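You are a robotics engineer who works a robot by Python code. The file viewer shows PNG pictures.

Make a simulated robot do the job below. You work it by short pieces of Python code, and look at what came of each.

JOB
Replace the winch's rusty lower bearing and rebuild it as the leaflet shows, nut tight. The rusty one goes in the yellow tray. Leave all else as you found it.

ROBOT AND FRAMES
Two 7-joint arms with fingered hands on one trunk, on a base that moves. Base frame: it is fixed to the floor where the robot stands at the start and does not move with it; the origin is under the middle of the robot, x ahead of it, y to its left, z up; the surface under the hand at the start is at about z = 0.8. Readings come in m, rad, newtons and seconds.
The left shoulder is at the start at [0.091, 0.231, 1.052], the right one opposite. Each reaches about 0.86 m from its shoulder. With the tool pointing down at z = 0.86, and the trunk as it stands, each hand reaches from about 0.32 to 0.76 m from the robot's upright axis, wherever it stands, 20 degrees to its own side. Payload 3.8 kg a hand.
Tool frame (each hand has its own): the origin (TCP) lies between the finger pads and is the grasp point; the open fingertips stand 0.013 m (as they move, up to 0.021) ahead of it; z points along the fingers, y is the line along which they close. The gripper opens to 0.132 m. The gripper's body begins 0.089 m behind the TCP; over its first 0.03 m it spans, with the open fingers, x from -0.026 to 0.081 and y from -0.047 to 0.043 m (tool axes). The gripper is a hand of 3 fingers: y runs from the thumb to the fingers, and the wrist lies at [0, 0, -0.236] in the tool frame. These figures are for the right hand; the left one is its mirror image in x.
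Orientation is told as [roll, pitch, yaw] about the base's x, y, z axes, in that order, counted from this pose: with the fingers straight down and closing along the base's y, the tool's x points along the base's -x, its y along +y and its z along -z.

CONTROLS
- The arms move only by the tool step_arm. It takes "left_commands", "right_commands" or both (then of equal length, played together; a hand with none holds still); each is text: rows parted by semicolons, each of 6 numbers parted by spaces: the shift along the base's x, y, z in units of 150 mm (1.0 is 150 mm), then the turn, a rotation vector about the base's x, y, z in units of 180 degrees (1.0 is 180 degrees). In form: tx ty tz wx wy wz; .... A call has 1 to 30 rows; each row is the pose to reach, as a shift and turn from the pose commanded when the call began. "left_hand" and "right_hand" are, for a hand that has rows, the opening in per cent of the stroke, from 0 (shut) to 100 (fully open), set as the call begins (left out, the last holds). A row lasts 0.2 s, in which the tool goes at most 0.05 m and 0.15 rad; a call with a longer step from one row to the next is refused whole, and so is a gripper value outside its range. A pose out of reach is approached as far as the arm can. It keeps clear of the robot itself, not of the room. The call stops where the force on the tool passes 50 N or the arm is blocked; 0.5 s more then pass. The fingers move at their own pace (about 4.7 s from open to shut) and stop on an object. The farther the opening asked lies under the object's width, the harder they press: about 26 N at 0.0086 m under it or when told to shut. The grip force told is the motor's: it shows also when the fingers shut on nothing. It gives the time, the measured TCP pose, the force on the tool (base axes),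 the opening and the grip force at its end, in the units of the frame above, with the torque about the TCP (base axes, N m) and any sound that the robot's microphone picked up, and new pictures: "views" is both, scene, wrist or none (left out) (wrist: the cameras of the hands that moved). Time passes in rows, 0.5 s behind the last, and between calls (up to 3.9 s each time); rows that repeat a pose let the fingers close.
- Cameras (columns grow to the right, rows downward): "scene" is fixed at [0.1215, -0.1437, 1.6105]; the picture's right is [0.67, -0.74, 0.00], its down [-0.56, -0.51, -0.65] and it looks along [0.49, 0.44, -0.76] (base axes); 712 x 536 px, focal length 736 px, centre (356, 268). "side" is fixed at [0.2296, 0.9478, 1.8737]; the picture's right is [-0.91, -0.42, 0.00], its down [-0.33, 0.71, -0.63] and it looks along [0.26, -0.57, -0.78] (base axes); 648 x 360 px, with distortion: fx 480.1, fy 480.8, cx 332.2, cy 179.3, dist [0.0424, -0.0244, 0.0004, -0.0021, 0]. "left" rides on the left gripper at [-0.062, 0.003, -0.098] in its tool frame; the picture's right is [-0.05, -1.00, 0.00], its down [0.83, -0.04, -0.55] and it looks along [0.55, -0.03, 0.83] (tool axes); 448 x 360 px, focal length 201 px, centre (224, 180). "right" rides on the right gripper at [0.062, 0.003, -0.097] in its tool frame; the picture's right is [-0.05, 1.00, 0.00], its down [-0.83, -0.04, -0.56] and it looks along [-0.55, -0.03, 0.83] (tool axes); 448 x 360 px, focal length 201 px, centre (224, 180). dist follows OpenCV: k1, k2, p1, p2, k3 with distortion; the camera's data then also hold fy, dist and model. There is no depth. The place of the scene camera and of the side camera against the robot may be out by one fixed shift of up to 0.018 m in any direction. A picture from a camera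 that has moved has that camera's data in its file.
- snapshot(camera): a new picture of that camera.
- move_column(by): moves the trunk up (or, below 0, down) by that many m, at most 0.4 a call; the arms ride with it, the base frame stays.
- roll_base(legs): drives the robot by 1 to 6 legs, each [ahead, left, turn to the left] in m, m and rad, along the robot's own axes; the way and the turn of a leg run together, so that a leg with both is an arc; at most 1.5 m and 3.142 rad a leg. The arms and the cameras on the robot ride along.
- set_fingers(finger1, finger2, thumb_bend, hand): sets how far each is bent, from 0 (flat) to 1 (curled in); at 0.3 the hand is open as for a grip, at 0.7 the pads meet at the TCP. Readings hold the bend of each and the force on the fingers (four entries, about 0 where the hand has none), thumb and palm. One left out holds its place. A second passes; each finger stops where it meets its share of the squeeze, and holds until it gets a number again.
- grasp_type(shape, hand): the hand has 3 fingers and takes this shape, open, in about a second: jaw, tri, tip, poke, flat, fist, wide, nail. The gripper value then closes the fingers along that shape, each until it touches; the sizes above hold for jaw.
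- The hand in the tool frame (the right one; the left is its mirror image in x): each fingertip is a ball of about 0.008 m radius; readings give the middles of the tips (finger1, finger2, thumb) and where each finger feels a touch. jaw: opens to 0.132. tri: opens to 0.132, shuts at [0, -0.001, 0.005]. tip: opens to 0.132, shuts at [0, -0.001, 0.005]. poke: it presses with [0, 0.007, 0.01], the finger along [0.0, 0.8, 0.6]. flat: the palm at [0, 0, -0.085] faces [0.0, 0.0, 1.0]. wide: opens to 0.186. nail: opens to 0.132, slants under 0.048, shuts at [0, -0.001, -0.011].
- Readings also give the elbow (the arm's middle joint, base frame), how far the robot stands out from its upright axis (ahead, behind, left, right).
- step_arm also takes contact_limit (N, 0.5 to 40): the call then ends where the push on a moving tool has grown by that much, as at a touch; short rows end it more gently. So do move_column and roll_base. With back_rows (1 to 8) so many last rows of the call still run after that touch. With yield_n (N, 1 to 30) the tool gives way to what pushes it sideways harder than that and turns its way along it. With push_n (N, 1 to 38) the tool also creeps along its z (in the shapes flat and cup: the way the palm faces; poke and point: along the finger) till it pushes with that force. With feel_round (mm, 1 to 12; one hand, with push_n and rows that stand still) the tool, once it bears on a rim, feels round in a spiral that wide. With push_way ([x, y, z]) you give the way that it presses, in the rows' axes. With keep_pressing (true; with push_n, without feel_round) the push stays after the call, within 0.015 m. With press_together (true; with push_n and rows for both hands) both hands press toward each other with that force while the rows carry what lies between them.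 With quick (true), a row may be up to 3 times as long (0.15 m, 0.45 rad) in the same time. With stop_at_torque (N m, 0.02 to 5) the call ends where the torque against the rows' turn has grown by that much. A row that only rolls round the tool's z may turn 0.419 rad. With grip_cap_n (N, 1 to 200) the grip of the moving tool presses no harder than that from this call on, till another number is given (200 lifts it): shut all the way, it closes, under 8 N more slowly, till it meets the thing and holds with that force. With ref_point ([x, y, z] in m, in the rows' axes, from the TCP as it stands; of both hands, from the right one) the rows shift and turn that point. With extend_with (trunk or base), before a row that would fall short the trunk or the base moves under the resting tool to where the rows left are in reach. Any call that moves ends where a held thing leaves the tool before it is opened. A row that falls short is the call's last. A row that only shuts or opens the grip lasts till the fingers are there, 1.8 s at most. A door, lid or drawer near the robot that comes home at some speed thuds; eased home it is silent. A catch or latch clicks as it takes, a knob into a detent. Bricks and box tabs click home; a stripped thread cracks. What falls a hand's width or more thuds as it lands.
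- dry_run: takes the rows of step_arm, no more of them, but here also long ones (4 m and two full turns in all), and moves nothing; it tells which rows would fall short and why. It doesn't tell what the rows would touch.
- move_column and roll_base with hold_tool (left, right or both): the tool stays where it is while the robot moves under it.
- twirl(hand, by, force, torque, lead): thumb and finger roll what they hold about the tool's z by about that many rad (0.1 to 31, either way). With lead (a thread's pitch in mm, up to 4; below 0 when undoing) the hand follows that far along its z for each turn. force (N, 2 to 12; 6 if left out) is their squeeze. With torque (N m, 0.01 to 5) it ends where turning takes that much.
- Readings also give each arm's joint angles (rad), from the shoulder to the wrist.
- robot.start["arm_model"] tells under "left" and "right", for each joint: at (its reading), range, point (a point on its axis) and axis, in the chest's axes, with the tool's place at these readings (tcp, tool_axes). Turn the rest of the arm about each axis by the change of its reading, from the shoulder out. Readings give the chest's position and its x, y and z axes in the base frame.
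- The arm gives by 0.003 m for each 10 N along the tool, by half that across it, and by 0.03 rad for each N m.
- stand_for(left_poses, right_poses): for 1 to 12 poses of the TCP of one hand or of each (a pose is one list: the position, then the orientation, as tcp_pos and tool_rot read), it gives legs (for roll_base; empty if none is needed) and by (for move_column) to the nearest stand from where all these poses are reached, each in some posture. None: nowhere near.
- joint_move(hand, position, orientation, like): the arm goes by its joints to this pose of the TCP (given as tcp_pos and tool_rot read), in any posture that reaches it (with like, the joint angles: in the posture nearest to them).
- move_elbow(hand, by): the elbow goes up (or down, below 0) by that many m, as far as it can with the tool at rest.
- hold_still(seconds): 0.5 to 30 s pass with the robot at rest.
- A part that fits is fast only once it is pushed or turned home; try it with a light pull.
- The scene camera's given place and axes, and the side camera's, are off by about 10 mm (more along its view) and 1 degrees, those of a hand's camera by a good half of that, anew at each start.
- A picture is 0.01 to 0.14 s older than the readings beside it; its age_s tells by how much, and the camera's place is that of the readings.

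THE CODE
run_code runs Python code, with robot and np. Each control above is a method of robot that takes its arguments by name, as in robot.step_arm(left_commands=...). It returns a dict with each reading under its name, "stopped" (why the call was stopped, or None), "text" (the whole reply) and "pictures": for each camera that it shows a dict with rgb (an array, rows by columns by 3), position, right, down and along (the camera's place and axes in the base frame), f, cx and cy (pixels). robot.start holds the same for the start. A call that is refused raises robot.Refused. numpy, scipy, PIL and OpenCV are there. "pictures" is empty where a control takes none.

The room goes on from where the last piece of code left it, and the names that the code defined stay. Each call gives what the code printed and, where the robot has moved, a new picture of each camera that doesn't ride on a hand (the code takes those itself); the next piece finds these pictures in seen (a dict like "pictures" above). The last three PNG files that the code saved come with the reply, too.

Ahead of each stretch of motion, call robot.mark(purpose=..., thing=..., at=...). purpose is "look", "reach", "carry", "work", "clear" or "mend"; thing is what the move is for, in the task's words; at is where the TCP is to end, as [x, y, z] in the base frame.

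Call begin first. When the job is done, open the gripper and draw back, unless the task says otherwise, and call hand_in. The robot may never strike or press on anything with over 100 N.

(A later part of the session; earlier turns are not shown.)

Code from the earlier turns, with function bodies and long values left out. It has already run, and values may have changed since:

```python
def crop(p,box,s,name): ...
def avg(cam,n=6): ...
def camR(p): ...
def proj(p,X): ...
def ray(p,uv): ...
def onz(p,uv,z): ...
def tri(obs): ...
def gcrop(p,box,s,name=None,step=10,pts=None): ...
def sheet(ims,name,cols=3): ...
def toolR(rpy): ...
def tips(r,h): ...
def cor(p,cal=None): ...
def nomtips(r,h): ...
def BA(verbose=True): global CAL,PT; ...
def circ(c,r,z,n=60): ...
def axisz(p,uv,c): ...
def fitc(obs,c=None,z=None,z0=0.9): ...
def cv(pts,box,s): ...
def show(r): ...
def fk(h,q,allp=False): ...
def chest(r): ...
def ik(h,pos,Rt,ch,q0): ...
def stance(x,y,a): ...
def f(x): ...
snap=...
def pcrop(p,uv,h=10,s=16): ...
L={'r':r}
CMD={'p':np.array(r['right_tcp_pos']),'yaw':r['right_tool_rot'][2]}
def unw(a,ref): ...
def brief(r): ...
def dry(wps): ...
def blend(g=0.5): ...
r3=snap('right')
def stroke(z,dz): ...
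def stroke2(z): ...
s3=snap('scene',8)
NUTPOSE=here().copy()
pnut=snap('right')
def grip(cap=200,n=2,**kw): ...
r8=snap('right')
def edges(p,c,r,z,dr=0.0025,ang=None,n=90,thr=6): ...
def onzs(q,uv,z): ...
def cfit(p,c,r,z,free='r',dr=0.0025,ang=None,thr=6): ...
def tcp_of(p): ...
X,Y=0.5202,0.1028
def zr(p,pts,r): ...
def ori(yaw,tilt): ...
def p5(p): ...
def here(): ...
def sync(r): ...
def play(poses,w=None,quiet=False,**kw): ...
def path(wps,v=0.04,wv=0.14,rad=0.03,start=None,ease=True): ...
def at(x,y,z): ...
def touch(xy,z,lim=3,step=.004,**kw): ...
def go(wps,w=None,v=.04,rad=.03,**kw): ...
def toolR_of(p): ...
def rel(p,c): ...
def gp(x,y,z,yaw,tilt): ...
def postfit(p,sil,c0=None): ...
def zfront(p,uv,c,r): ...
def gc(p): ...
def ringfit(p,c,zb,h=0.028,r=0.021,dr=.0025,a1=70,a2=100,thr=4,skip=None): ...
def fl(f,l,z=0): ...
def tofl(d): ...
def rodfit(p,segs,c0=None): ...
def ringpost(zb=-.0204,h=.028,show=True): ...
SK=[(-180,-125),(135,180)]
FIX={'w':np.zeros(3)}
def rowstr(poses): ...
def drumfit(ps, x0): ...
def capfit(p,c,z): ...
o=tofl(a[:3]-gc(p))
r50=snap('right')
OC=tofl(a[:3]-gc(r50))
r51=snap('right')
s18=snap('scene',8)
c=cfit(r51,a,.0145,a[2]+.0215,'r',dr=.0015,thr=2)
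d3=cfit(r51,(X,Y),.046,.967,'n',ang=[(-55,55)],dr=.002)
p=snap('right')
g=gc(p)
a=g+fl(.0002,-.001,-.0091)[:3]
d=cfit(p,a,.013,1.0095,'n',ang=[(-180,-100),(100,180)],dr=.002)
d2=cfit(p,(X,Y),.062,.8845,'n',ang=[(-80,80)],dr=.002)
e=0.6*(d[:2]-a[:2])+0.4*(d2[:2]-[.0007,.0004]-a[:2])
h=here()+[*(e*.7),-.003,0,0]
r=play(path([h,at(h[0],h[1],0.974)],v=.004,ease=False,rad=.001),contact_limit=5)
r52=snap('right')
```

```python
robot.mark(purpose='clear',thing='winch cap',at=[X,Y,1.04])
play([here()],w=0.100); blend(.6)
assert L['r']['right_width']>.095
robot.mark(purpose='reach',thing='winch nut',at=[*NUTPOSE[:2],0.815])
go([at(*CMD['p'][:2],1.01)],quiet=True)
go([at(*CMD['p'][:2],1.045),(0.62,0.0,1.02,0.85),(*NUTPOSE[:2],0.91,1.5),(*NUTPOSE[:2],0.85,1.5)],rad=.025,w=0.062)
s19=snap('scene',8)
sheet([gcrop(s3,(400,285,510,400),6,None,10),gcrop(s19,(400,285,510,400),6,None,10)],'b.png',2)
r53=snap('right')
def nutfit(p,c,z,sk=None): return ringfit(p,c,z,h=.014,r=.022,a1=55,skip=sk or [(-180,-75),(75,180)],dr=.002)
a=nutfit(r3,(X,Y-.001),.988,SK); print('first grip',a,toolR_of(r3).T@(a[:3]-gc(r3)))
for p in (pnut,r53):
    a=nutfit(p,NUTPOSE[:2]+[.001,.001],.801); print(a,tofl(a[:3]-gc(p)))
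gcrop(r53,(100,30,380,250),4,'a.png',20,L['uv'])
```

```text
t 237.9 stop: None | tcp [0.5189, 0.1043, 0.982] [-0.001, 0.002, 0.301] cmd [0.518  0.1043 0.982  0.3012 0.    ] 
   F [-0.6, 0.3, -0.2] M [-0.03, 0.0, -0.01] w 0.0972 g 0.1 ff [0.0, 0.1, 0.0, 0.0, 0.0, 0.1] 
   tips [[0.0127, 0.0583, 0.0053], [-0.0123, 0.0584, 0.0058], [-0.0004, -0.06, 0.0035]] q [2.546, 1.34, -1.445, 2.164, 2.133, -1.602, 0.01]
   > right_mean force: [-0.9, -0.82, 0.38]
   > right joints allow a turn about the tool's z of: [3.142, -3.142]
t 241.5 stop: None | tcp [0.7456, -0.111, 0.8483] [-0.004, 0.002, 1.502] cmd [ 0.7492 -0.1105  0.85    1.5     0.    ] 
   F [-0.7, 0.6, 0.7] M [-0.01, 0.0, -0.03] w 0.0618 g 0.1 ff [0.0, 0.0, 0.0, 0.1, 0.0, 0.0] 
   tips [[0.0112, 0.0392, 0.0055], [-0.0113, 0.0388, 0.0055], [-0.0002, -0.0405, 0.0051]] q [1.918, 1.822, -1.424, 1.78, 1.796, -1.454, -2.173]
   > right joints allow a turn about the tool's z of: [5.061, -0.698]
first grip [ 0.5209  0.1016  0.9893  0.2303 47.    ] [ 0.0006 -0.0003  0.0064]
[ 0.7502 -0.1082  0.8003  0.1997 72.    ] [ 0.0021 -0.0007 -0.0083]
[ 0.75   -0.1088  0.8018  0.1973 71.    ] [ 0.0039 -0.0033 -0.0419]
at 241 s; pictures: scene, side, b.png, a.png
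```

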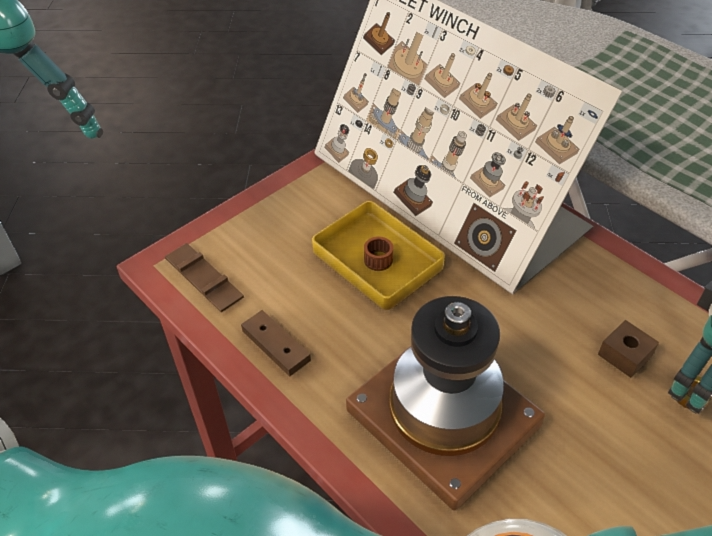

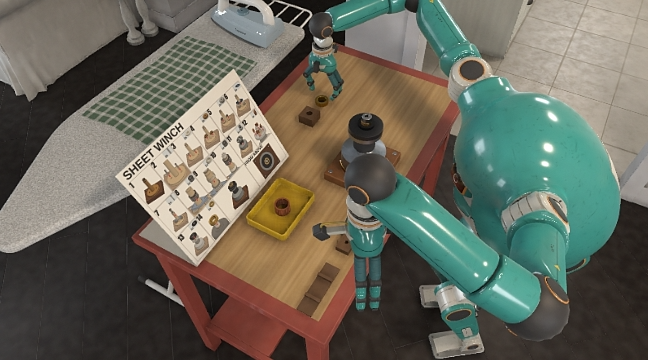

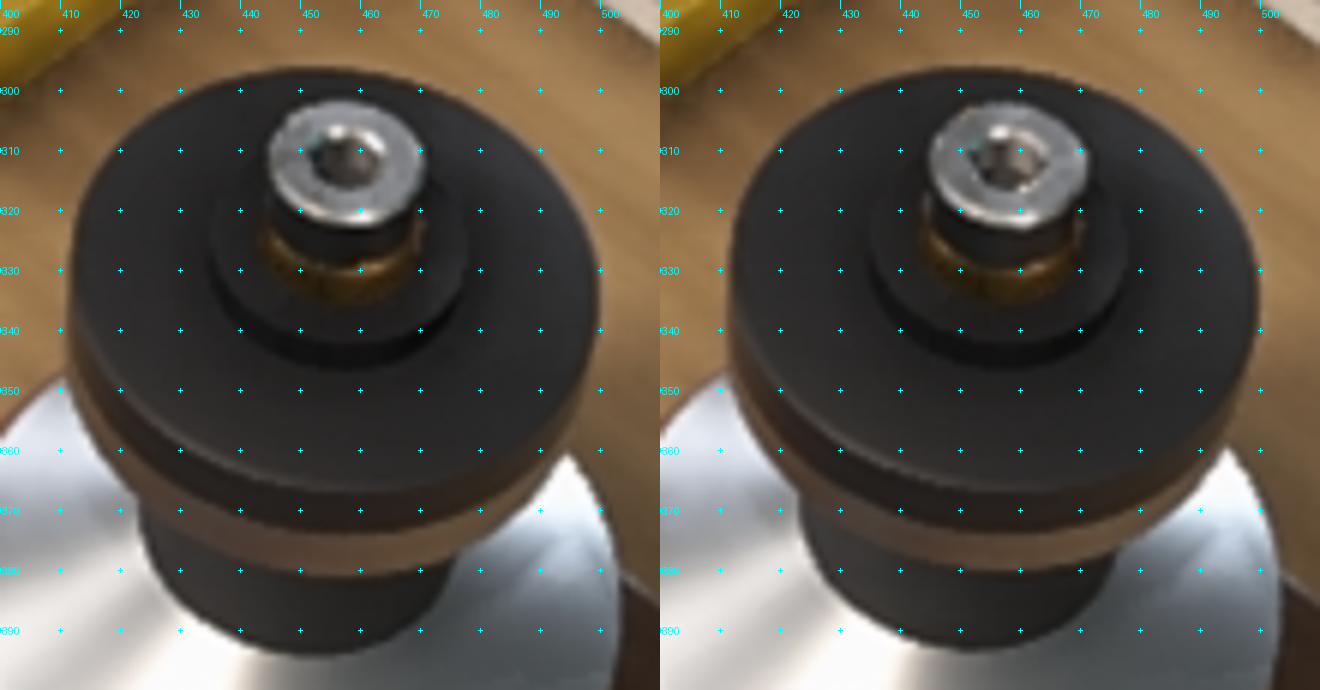

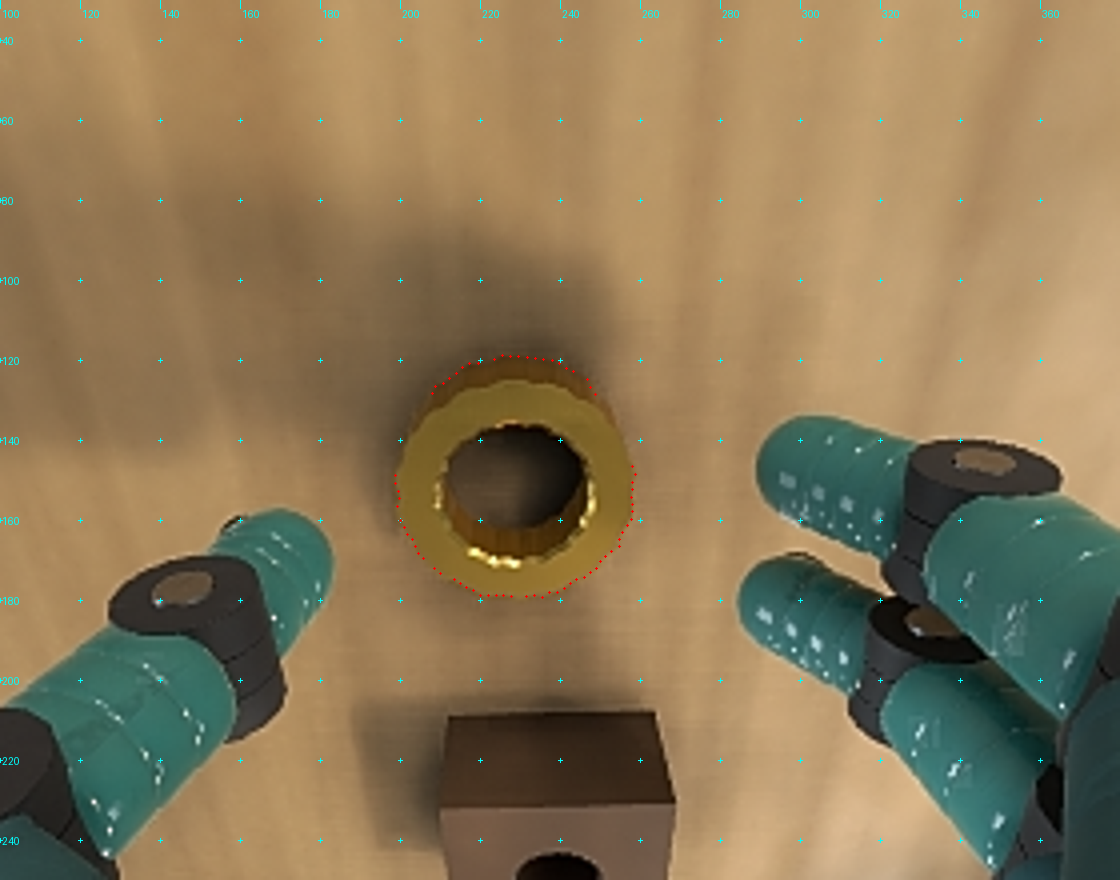

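```python
FIX['w']=-fl(-0.002,0.0015)[:3]
play(path([here()+fl(.003,-.0012,-.0325)],v=.015),w=0.056); FIX['w']=np.zeros(3)
p=snap('right'); a=nutfit(p,a,.801); o=tofl(a[:3]-gc(p)); print(a,o)
e=o-[-.0004,0,-.0088]; print('err',e); assert np.abs(e).max()<.005
h=here()+fl(*(e*.75))
r=play([h]*6,w=0,grip_cap_n=200)
if r['right_finger forces'][4]<18: r=play([h]*3)
r54=snap('right'); g=gc(r54); a=nutfit(r54,g,a[2],SK); ON=tofl(a[:3]-g); print(a,ON); gcrop(r54,(100,30,380,250),3,'b.png',20,L['uv'])
assert r['right_finger forces'][4]>15
robot.mark(purpose='carry',thing='winch nut',at=[X,Y,1.008])
go([at(*CMD['p'][:2],0.91),(0.62,0.01,1.045,2.4),(X,Y,1.05,3.05),(X,Y,1.031,3.05)],rad=.035,v=.035)
r55=snap('right'); g=gc(r55); a=nutfit(r55,g[:2]+fl(*ON)[:2],g[2]+ON[2],SK); u1=L['uv']; print(g,a,tofl(a[:3]-g))
b=capfit(r55,(X,Y),.967); print('cap',b,tofl(b[:2]-a[:2]))
gcrop(r55,(140,50,330,220),6,'a.png',20,np.vstack([u1,L['uv']]))
s20=snap('scene',8); gcrop(s20,(400,250,520,370),7,'c.png',10,proj(cor(s20),circ((X,Y),.022,a[2]+.014)))
```

```text
t 242.6 stop: None | tcp [0.7492, -0.1094, 0.8178] [0.002, -0.002, 1.503] cmd [ 0.7506 -0.1076  0.8175  1.5     0.    ] 
   F [-0.3, 0.3, 0.1] M [0.0, 0.0, -0.01] w 0.0559 g 0.1 ff [0.0, 0.0, 0.0, 0.0, 0.0, 0.1] 
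   tips [[0.0119, 0.036, 0.0052], [-0.0119, 0.0359, 0.0048], [-0.0005, -0.037, 0.0038]] q [1.861, 1.792, -1.447, 1.766, 1.78, -1.377, -2.175]
   > right joints allow a turn about the tool's z of: [5.061, -0.698]
[ 0.7488 -0.1068  0.8002  0.2442 73.    ] [ 0.0007  0.0006 -0.0112]
err [ 0.0011  0.0006 -0.0024]
t 244.1 stop: None | tcp [0.7495, -0.107, 0.817] [0.0, 0.0, 1.503] cmd [ 0.7502 -0.1068  0.8157  1.5     0.    ] 
   F [1.0, 0.6, 0.2] M [0.0, -0.02, 0.01] w 0.0361 g 18.2 ff [7.7, 9.4, 0.0, 0.0, 16.9, 0.0] 
   tips [[0.0122, 0.0248, 0.0052], [-0.0121, 0.0269, 0.0056], [-0.0004, -0.0264, 0.0032]] q [1.857, 1.792, -1.447, 1.77, 1.778, -1.374, -2.171]
   > right_mean force: [-0.05, -0.08, -0.05]
   > right_touch: [[0.0082, 0.0205, 0.0048], [-0.01, 0.0217, 0.0051], [-0.0012, -0.0203, 0.0036]]
   > right joints allow a turn about the tool's z of: [5.061, -0.698]
t 244.8 stop: None | tcp [0.7495, -0.107, 0.8169] [0.002, 0.0, 1.503] cmd [ 0.7502 -0.1068  0.8157  1.5     0.    ] 
   F [1.0, -0.4, 0.0] M [-0.01, -0.01, 0.02] w 0.0361 g 17.7 ff [7.9, 9.5, 0.1, 0.0, 17.1, 0.0] 
   tips [[0.0122, 0.0248, 0.0052], [-0.0121, 0.0269, 0.0056], [-0.0004, -0.0264, 0.0032]] q [1.857, 1.792, -1.447, 1.77, 1.778, -1.374, -2.171]
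   > right_mean force: [-0.33, 0.06, 0.12]
   > right_touch: [[0.0081, 0.0212, 0.0051], [-0.0102, 0.0217, 0.0046], [-0.0006, -0.0197, 0.0035]]
   > right joints allow a turn about the tool's z of: [5.061, -0.698]
[ 0.7474 -0.1081  0.8012  0.1704 48.    ] [ 0.0005  0.0016 -0.0092]
t 248.2 stop: None | tcp [0.5204, 0.1033, 1.0287] [0.002, -0.001, 3.054] cmd [0.5202 0.1028 1.031  3.05   0.    ] 
   F [0.4, 0.9, -0.8] M [0.03, -0.04, 0.03] w 0.0361 g 26.4 ff [11.1, 13.5, 0.0, 0.0, 23.7, 0.0] 
   tips [[0.0122, 0.0248, 0.0052], [-0.0121, 0.0269, 0.0056], [-0.0004, -0.0264, 0.0032]] q [2.349, 1.272, -1.051, 2.058, 2.157, -1.862, -2.663]
   > right_touch: [[0.0092, 0.0196, 0.0049], [-0.0109, 0.0217, 0.0047], [-0.0008, -0.0203, 0.0045]]
   > right joints allow a turn about the tool's z of: [5.76, -0.349]
[0.5199 0.1026 1.0234] [ 0.5192  0.1012  1.0145  0.2256 46.    ] [ 0.0005  0.0015 -0.0089]
cap [ 0.5219  0.1032  0.9674  0.1236 29.    ] [-0.0025 -0.0023]
at 248 s; pictures: scene, side, b.png, a.png, c.png
```

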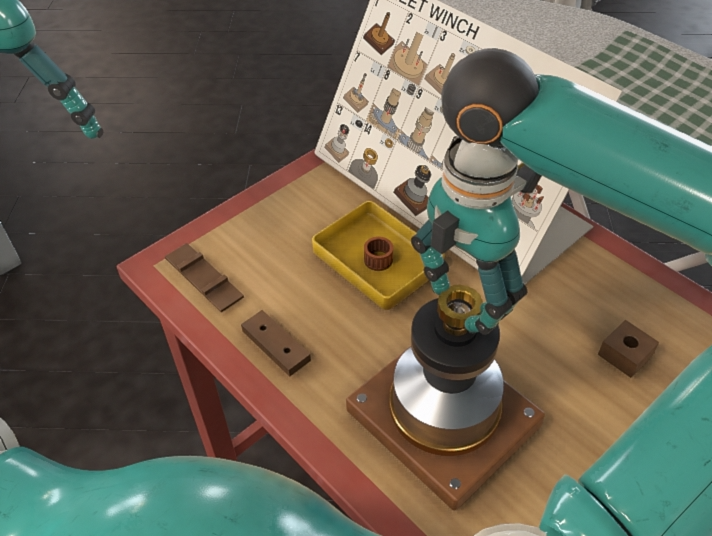

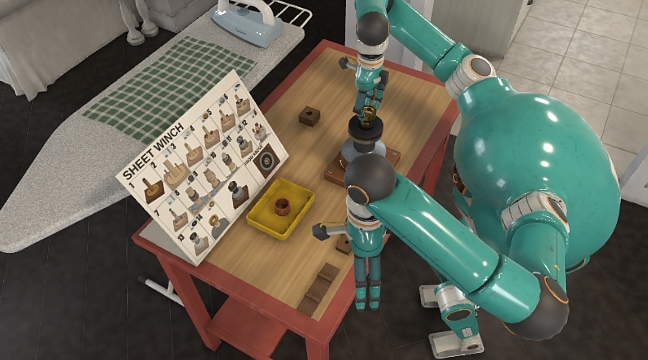

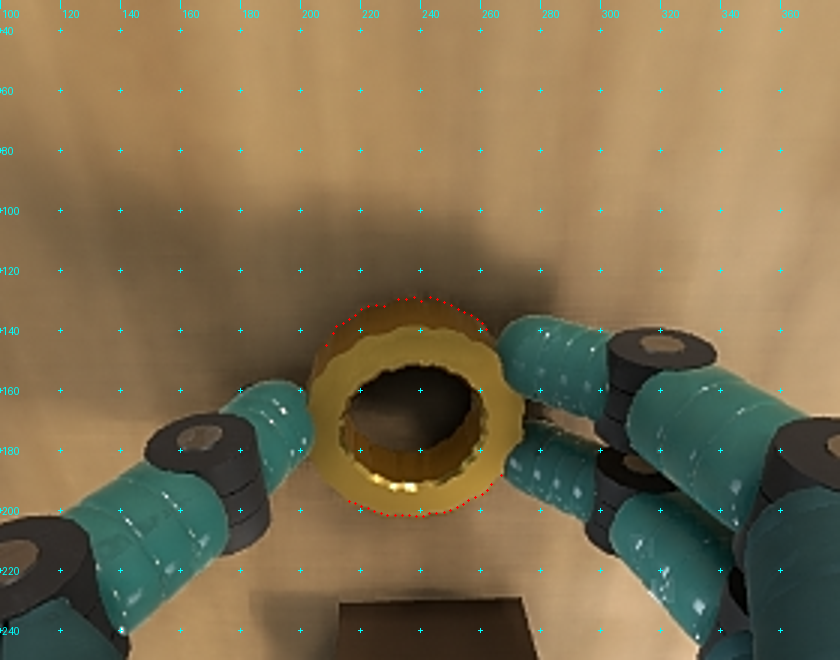

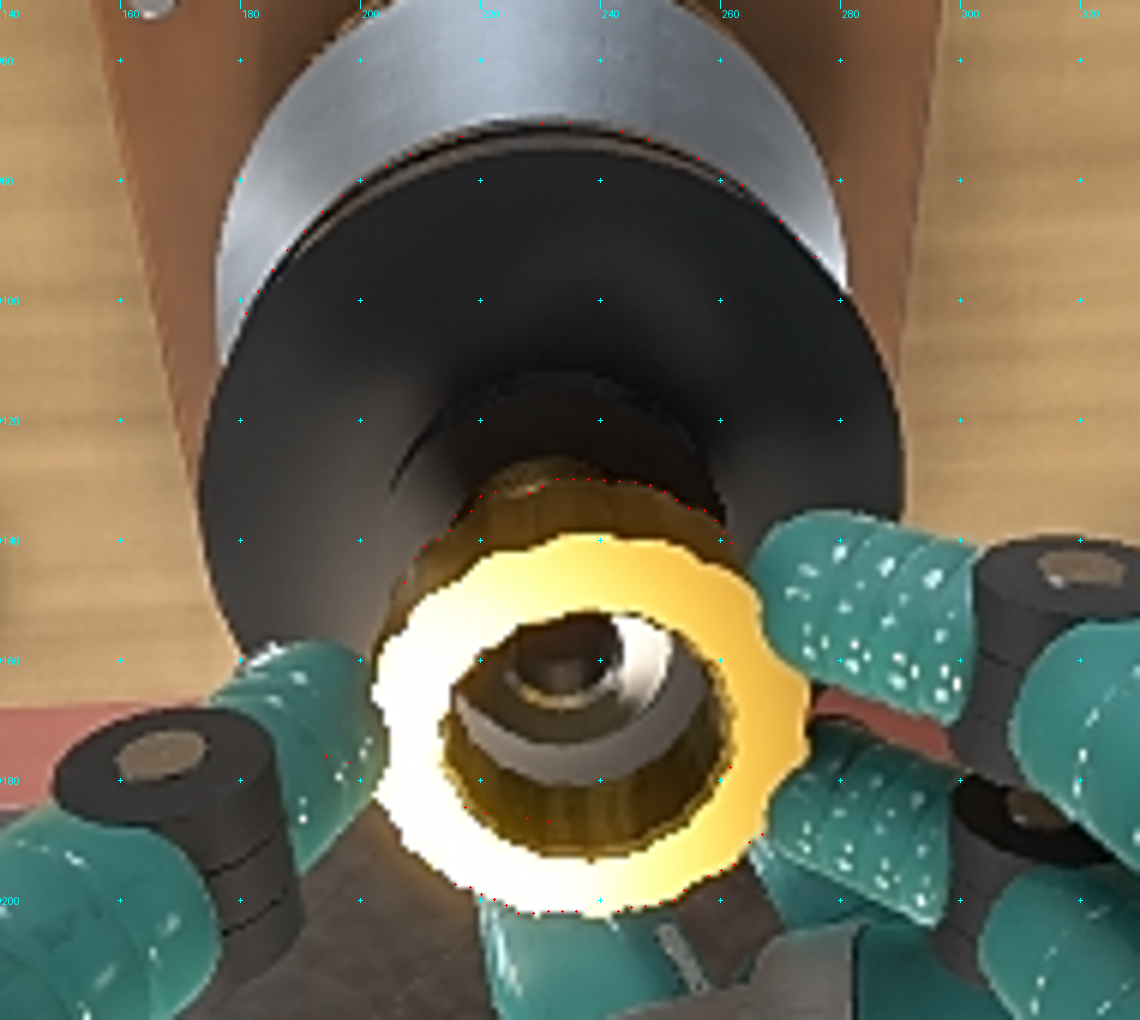

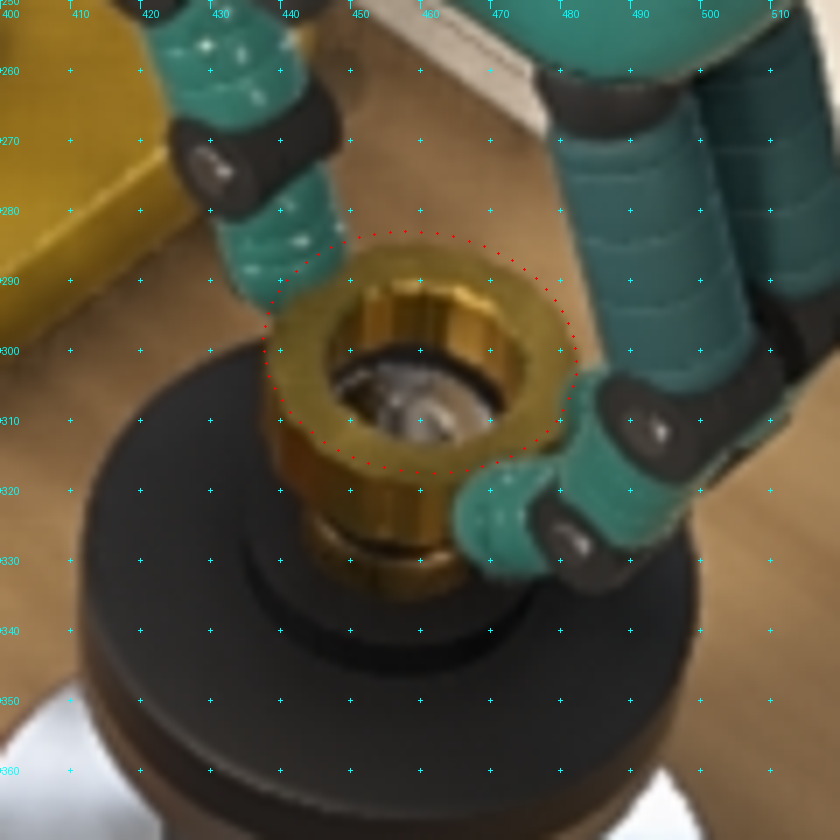

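```python
def nuterr(p):
    g=gc(p); a=g+fl(.0005,.0015,-.009)[:3]
    d=cfit(p,a[:2]+[.001,.001],.013,1.0095,'n',ang=[(-180,-110),(110,180)],dr=.002,thr=4); c=cfit(p,d,.046,.980,'n',ang=[(-115,-60),(60,110)],dr=.002)
    print(a,d,c); return d[:2]-a[:2]
e=nuterr(r55); print(e); assert np.abs(e).max()<.004
r=play([here()+[*(e*.8),-.001,0,0]],quiet=True)
p=snap('right'); e=nuterr(p); print(e); assert np.abs(e).max()<.002
h=here()+[*(e*.6),-.002,0,0]
r=play(path([h,at(h[0],h[1],1.002)],v=.004,ease=False,rad=.001),contact_limit=4)
r56=snap('right'); gcrop(r56,(120,80,360,260),5,'a.png',20); print(gc(r56))
s21=snap('scene',8); gcrop(s21,(400,250,520,370),7,'c.png',10,proj(cor(s21),circ((X,Y),.022,1.008)))
```

```text
[0.5192 0.1012 1.0144] [ 0.5204  0.1025  1.0095  0.013   0.1584 31.    ] [ 0.5207  0.1029  0.98    0.046   0.1128 23.    ]
[0.0011 0.0013]
[0.5199 0.1008 1.0143] [ 0.5197  0.1007  1.0095  0.013   0.1574 30.    ] [ 0.52    0.101   0.98    0.046   0.0903 23.    ]
[-0.0002 -0.0001]
t 250.8 stop: stopped in row 8 (right hand): the force on the tool changed by as much as was asked; the commanded pose now lies on the row's line, as far along as the tool got | tcp [0.5215, 0.1041, 1.0092] [0.003, -0.003, 3.052] cmd [0.5215 0.1041 1.0092 3.05   0.    ] 
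   F [0.0, 0.4, 0.6] M [-0.1, 0.02, -0.01] w 0.0361 g 25.6 ff [11.2, 14.0, 0.0, 0.0, 24.9, 0.1] 
   tips [[0.0122, 0.0248, 0.0052], [-0.0122, 0.0267, 0.0048], [-0.0004, -0.0264, 0.0032]] q [2.302, 1.278, -1.054, 2.096, 2.122, -1.827, -2.658]
   > right_touch: [[0.0089, 0.0197, 0.0049], [-0.0107, 0.0221, 0.0052], [-0.0004, -0.0211, 0.0033]]
   > right joints allow a turn about the tool's z of: [5.76, -0.349]
   > stopped in row 8 (right hand): the force on the tool changed by as much as was asked; the commanded pose now lies on the row's line, as far along as the tool got
[0.5216 0.1026 1.0037]
at 251 s; pictures: scene, side, a.png, c.png
```

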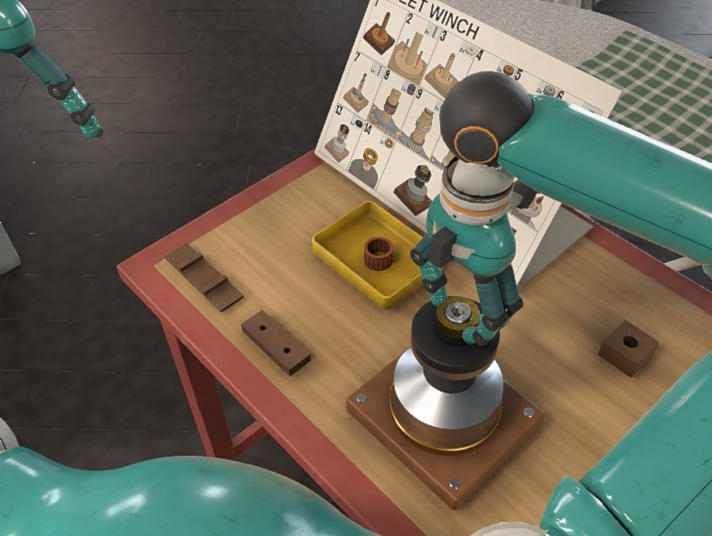

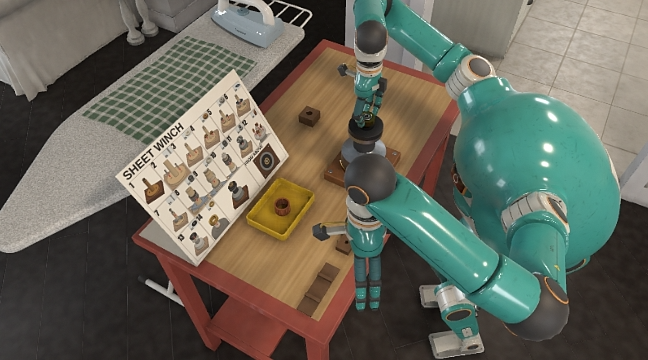

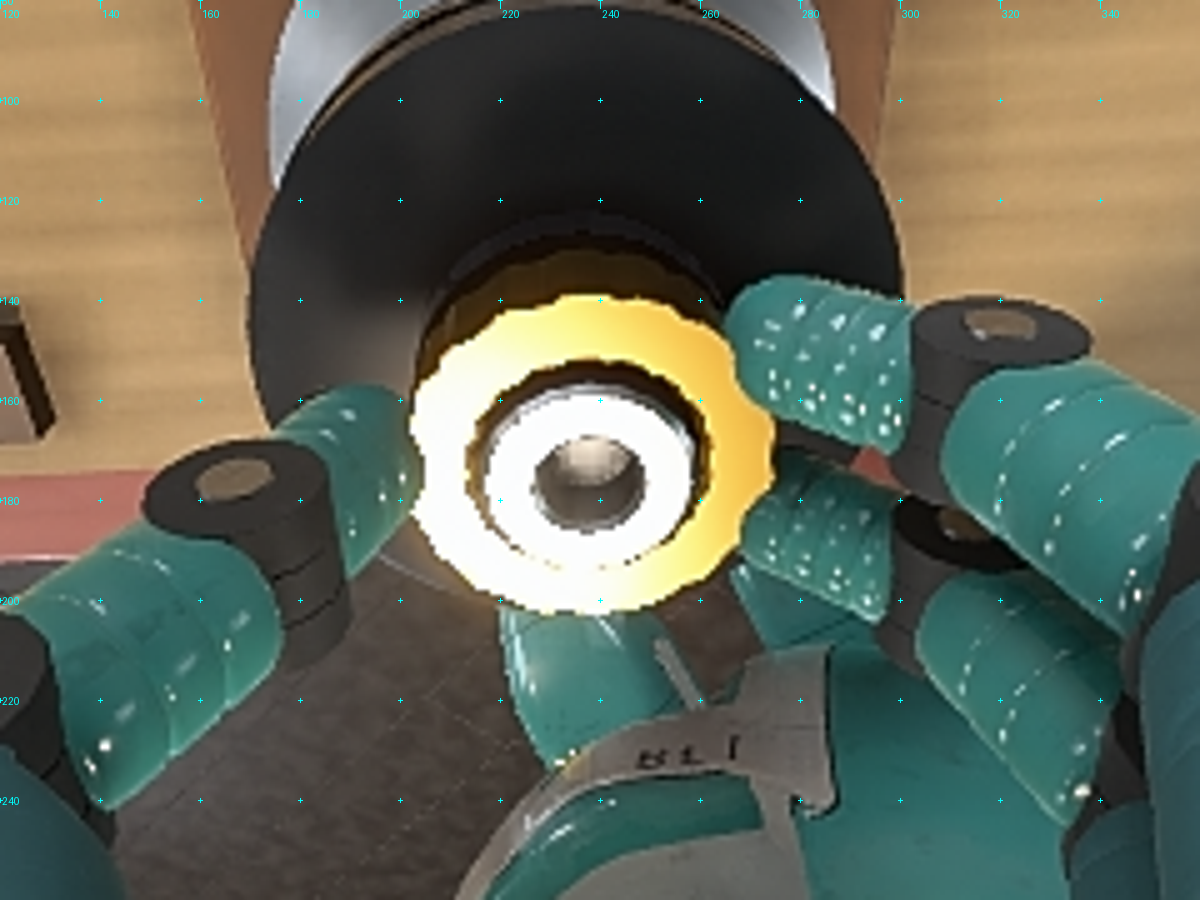

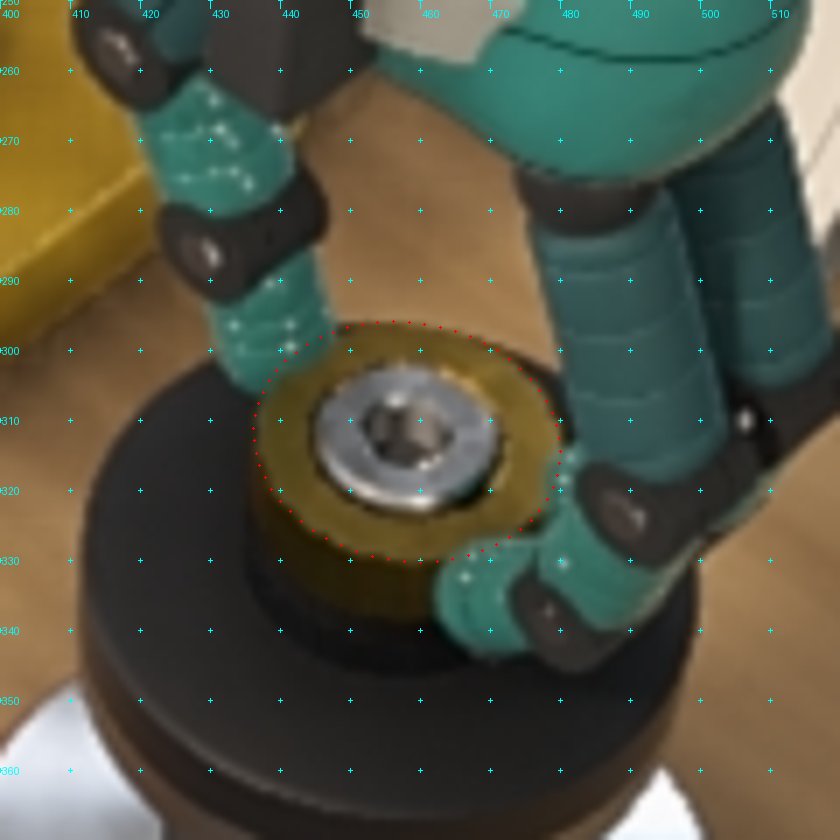

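```python
robot.mark(purpose='work',thing='winch nut',at=[X,Y,1.002])
h=here(); h[3]=-2.6
r=play(path([h],wv=.35),push_n=3,stop_at_torque=0.4,ref_point=[float(v) for v in fl(.0006,.001)[:3]])
tin=3.05-CMD['yaw']; print('turned in',tin)
r57=snap('right'); sheet([gcrop(p,(190,120,280,210),5,None,10) for p in (r56,r57,r3)],'a.png',3)
```

```text
t 254.9 stop: None | tcp [0.5202, 0.1054, 1.0081] [0.006, -0.001, -2.599] cmd [ 0.5202  0.1054  1.0081 -2.6     0.    ] 
   F [0.6, 0.0, 1.6] M [-0.04, -0.03, 0.03] w 0.0361 g 25.4 ff [12.2, 14.6, 0.0, 0.1, 25.2, 0.0] 
   tips [[0.0118, 0.0236, 0.0048], [-0.0122, 0.0267, 0.0048], [-0.0004, -0.0264, 0.0032]] q [2.723, 1.337, -1.592, 2.107, 2.206, -1.6, 2.847]
   > right_touch: [[0.0095, 0.0206, 0.0048], [-0.0098, 0.0215, 0.005], [-0.0006, -0.0208, 0.0042]]
   > right joints allow a turn about the tool's z of: [0.175, -6.109]
turned in 5.65
at 255 s; pictures: scene, side, a.png
```

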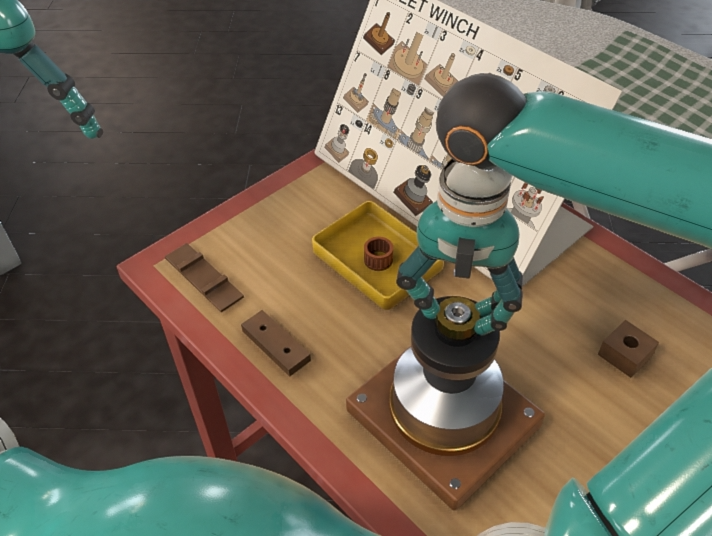

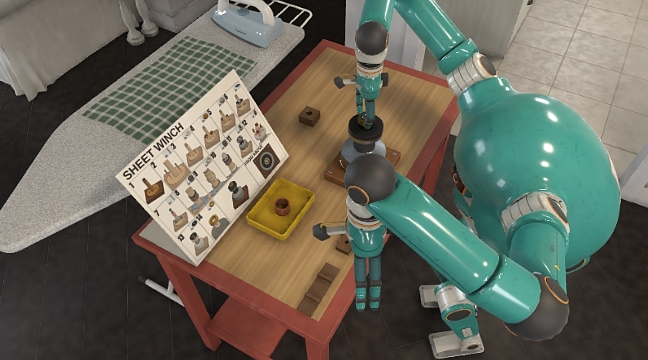

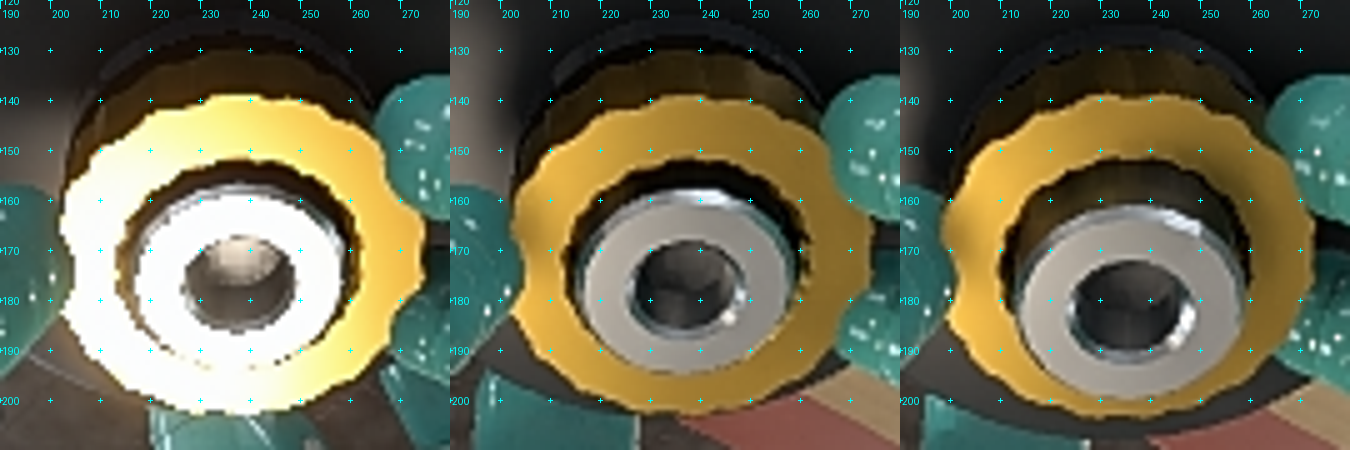

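```python
def axis_from(p):
    d=cfit(p,(X,Y),.046,.980,'n',ang=[(-75,-50),(50,75),(-180,-130),(130,180)],dr=.003); return d
def stroke_in(z,tq=0.3,wv=.35,end=-2.6):
    play([here()],w=0.052,quiet=True); blend(.7); print('opened',L['r']['right_width'],L['r']['right_tcp_pos'],L['r']['time'])
    assert L['r']['right_width']>0.046
    play(path([(X,Y,z,3.05)],wv=.4),quiet=True)
    p=snap('right'); d=axis_from(p); e=d[:2]-gc(p)[:2]; print(L['r']['right_tcp_pos'],d,gc(p),'err',e)
    if np.abs(e).max()>.004: e=np.array([X,Y])-np.array(L['r']['right_tcp_pos'][:2])
    ez=z-.5*(L['r']['right_tcp_pos'][2]+tcp_of(p)[2])
    h=here()+[*(e*.7),ez*.7,0,0]
    r=play([h]*5,w=0,quiet=True)
    if r['right_finger forces'][4]<14: r=play([h]*2,quiet=True)
    print('grip',r['right_tcp_pos'],r['right_contact_force'],r['right_finger forces'])
    assert r['right_finger forces'][4]>12
    L['pre']=snap('right')
    h=here(); h[3]=end
    r=play(path([h],wv=wv),push_n=2,stop_at_torque=tq)
    return r
ims=[]
for z in (1.006,1.0046):
    r=stroke_in(z); tin+=3.05-CMD['yaw']; print('turned in',tin); ims.append(snap('right'))
    if r['stopped']: break
sheet([gcrop(p,(190,120,280,210),5,None,10) for p in ims+[r3]],'a.png',3)
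```

```text
opened 0.052 [0.5202, 0.1052, 1.0069] 256.0
[0.5201, 0.1021, 1.0049] [ 0.5201  0.1014  0.98    0.046   0.0891 22.    ] [0.5213 0.0997 1.0017] err [-0.0012  0.0017]
grip [0.5189, 0.104, 1.0049] [1.2, 0.0, 0.1] [11.8, 12.0, 0.0, 0.0, 23.9, 0.1]
t 265.1 stop: None | tcp [0.5186, 0.1036, 1.0052] [0.004, 0.001, -2.603] cmd [ 0.5186  0.1036  1.0052 -2.6     0.    ] 
   F [0.2, 0.1, 3.0] M [-0.03, -0.01, 0.04] w 0.0364 g 25.9 ff [13.3, 13.2, 0.0, 0.1, 25.4, 0.0] 
   tips [[0.0123, 0.0243, 0.0041], [-0.0121, 0.0252, 0.0053], [0.0, -0.0262, 0.0031]] q [2.67, 1.342, -1.531, 2.126, 2.189, -1.613, 2.876]
   > right_touch: [[0.009, 0.0201, 0.0048], [-0.0103, 0.0199, 0.0049], [-0.0004, -0.0206, 0.0034]]
   > right joints allow a turn about the tool's z of: [0.175, -6.109]
turned in 11.3
opened 0.0522 [0.5183, 0.1028, 1.0023] 266.3
[0.5224, 0.102, 1.0053] [ 0.5207  0.1021  0.98    0.046   0.1805 26.    ] [0.5221 0.1025 0.9995] err [-0.0014 -0.0004]
grip [0.5218, 0.1019, 1.0038] [-0.5, 1.5, 0.7] [10.5, 12.5, 0.1, 0.0, 22.1, 0.0]
t 275.4 stop: None | tcp [0.5205, 0.105, 1.0027] [0.003, -0.005, -2.603] cmd [ 0.5205  0.105   1.0027 -2.6     0.    ] 
   F [-1.0, 2.3, 0.7] M [-0.07, -0.01, 0.05] w 0.0368 g 26.0 ff [11.6, 13.9, 0.0, 0.0, 26.2, 0.0] 
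   tips [[0.0126, 0.0234, 0.0048], [-0.0119, 0.0251, 0.0047], [0.0004, -0.0274, 0.0032]] q [2.66, 1.34, -1.529, 2.115, 2.189, -1.616, 2.869]
   > right_touch: [[0.0096, 0.0205, 0.0041], [-0.0081, 0.0217, 0.0057], [-0.0001, -0.0212, 0.003]]
   > right joints allow a turn about the tool's z of: [0.175, -6.109]
turned in 16.950000000000003
at 275 s; pictures: scene, side, a.png
```

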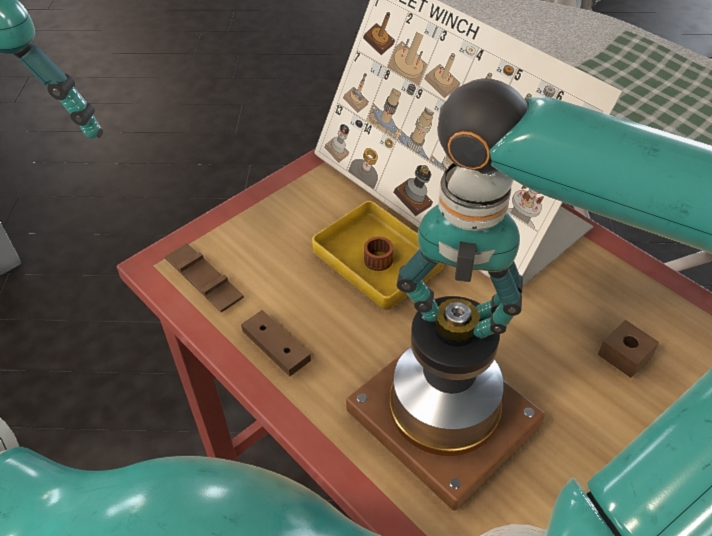

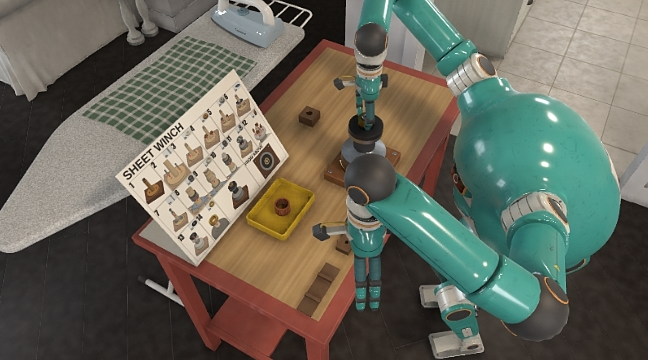

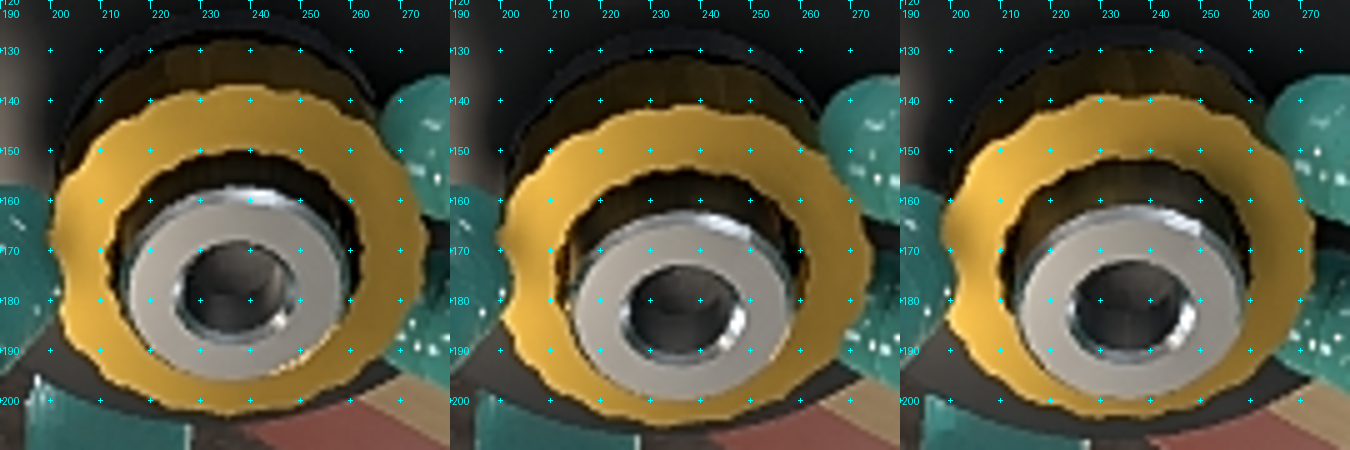

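```python
r=stroke_in(1.003,tq=0.3,wv=.27); tin+=3.05-CMD['yaw']; print('turned in',tin); r58=snap('right')
sheet([gcrop(p,(190,120,280,210),5,None,10) for p in (L['pre'],r58,r3)],'a.png',3)
```

```text
opened 0.0524 [0.5212, 0.1035, 1.002] 276.6
[0.5201, 0.1024, 1.0031] [ 0.5202  0.1026  0.98    0.046   0.1963 30.    ] [0.5206 0.1009 0.9983] err [-0.0003  0.0017]
grip [0.5194, 0.1023, 1.0029] [-1.9, -1.2, -0.2] [11.1, 12.5, 0.0, 0.0, 22.1, 0.0]
t 286.5 stop: None | tcp [0.5194, 0.1019, 1.0009] [0.004, -0.001, -2.6] cmd [ 0.5194  0.1019  1.0009 -2.6     0.    ] 
   F [-1.2, -1.7, 0.8] M [-0.05, 0.03, 0.06] w 0.0363 g 25.8 ff [11.3, 13.8, 0.0, 0.1, 23.7, 0.0] 
   tips [[0.0125, 0.024, 0.0049], [-0.0117, 0.024, 0.0044], [-0.0002, -0.0279, 0.004]] q [2.662, 1.346, -1.531, 2.128, 2.185, -1.611, 2.871]
   > right_touch: [[0.0087, 0.0192, 0.0055], [-0.0093, 0.019, 0.0044], [0.0016, -0.0225, 0.0036]]
   > right joints allow a turn about the tool's z of: [0.175, -6.109]
turned in 22.6
at 287 s; pictures: scene, side, a.png
```

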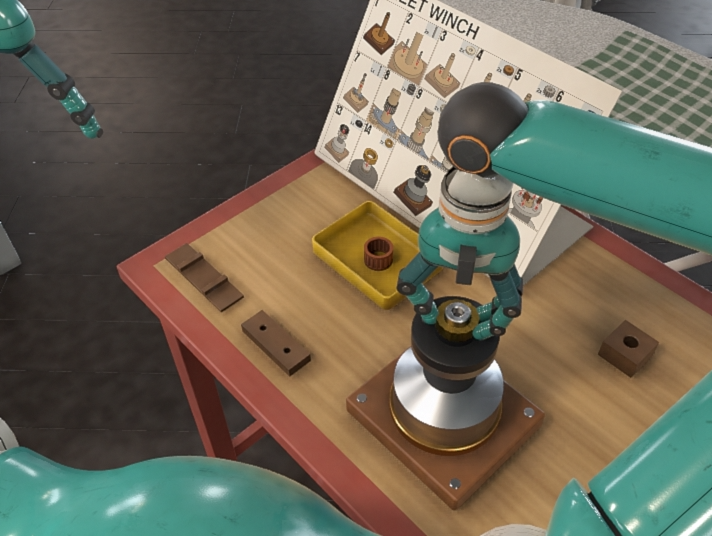

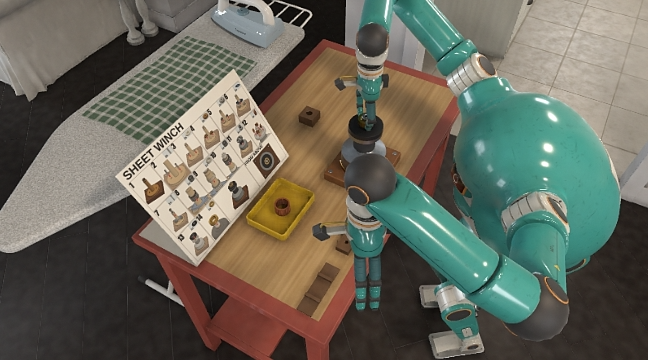

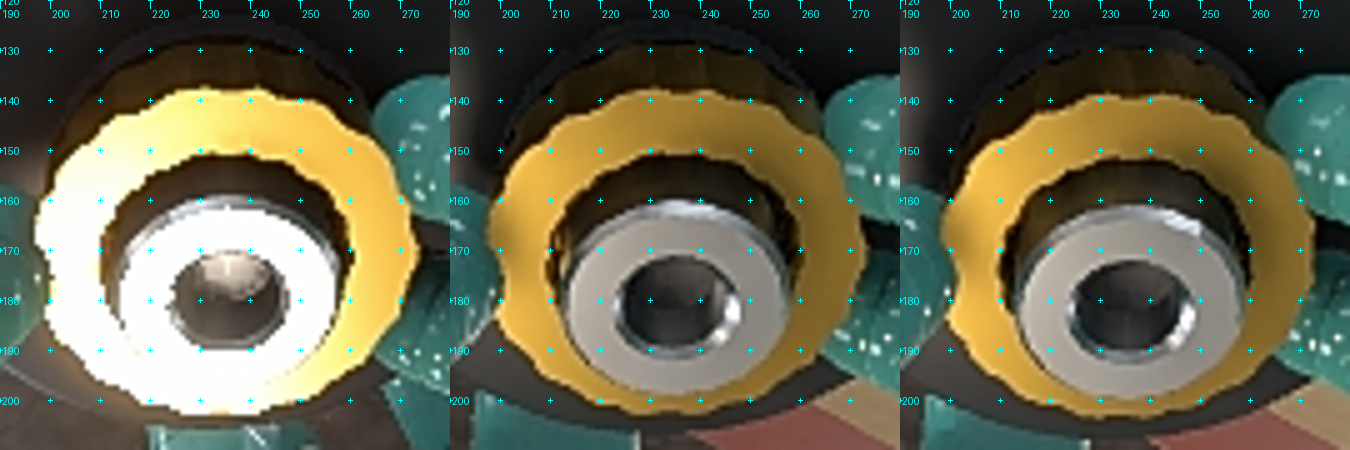

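```python
print(L['r']['text'])
print(here(), tin)
```

```text
time: 286.5
left_tcp_pos: [0.3492, 0.5624, 1.1189]
left_tool_rot: [-0.001, 0.0, 0.512]
left_contact_force: [0.7, 0.4, 0.2]
left_moment: [-0.04, -0.02, 0.02]
left_width: 0.1319
left_grip_force: 0.0
left_shape: jaw
left_bend: [0.3, 0.3, 0.3]
left_finger forces: [0.0, 0.0, 0.0, 0.0, 0.1, 0.0]
left_fingertips: [[-0.0115, 0.0741, 0.005], [0.0111, 0.0732, 0.0049], [-0.0005, -0.0758, 0.0044]]
left_joint angles: [2.871, 1.52, -1.728, 1.541, -1.045, 2.011, -0.915]
left_elbow: [0.0882, 0.5755, 1.2131]
right_tcp_pos: [0.5194, 0.1019, 1.0009]
right_tool_rot: [0.004, -0.001, -2.6]
right_contact_force: [-1.2, -1.7, 0.8]
right_moment: [-0.05, 0.03, 0.06]
right_width: 0.0363
right_grip_force: 25.8
right_shape: jaw
right_bend: [0.61, 0.6, 0.58]
right_finger forces: [11.3, 13.8, 0.0, 0.1, 23.7, 0.0]
right_fingertips: [[0.0125, 0.024, 0.0049], [-0.0117, 0.024, 0.0044], [-0.0002, -0.0279, 0.004]]
right_touch: [[0.0087, 0.0192, 0.0055], [-0.0093, 0.019, 0.0044], [0.0016, -0.0225, 0.0036]]
right_joint angles: [2.662, 1.346, -1.531, 2.128, 2.185, -1.611, 2.871]
right_elbow: [0.5746, -0.1878, 1.2126]
right joints allow a turn about the tool's z of: [0.175, -6.109]
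trunk travel left (down, up): [-0.332, 0.149]
robot x, y, heading: [0.1122, 0.0476, 0.508]
stands out: [0.546, 0.282, 0.544, 0.501]
chest position: [0.1553, 0.074, 1.0311]
chest axes: [[0.7524, 0.4212, -0.5064], [-0.4885, 0.8726, 0.0], [0.4418, 0.2474, 0.8623]]
[ 0.5194  0.1019  1.0009 -2.6     0.    ] 22.6
at 287 s; pictures: none, as the robot has not moved
```

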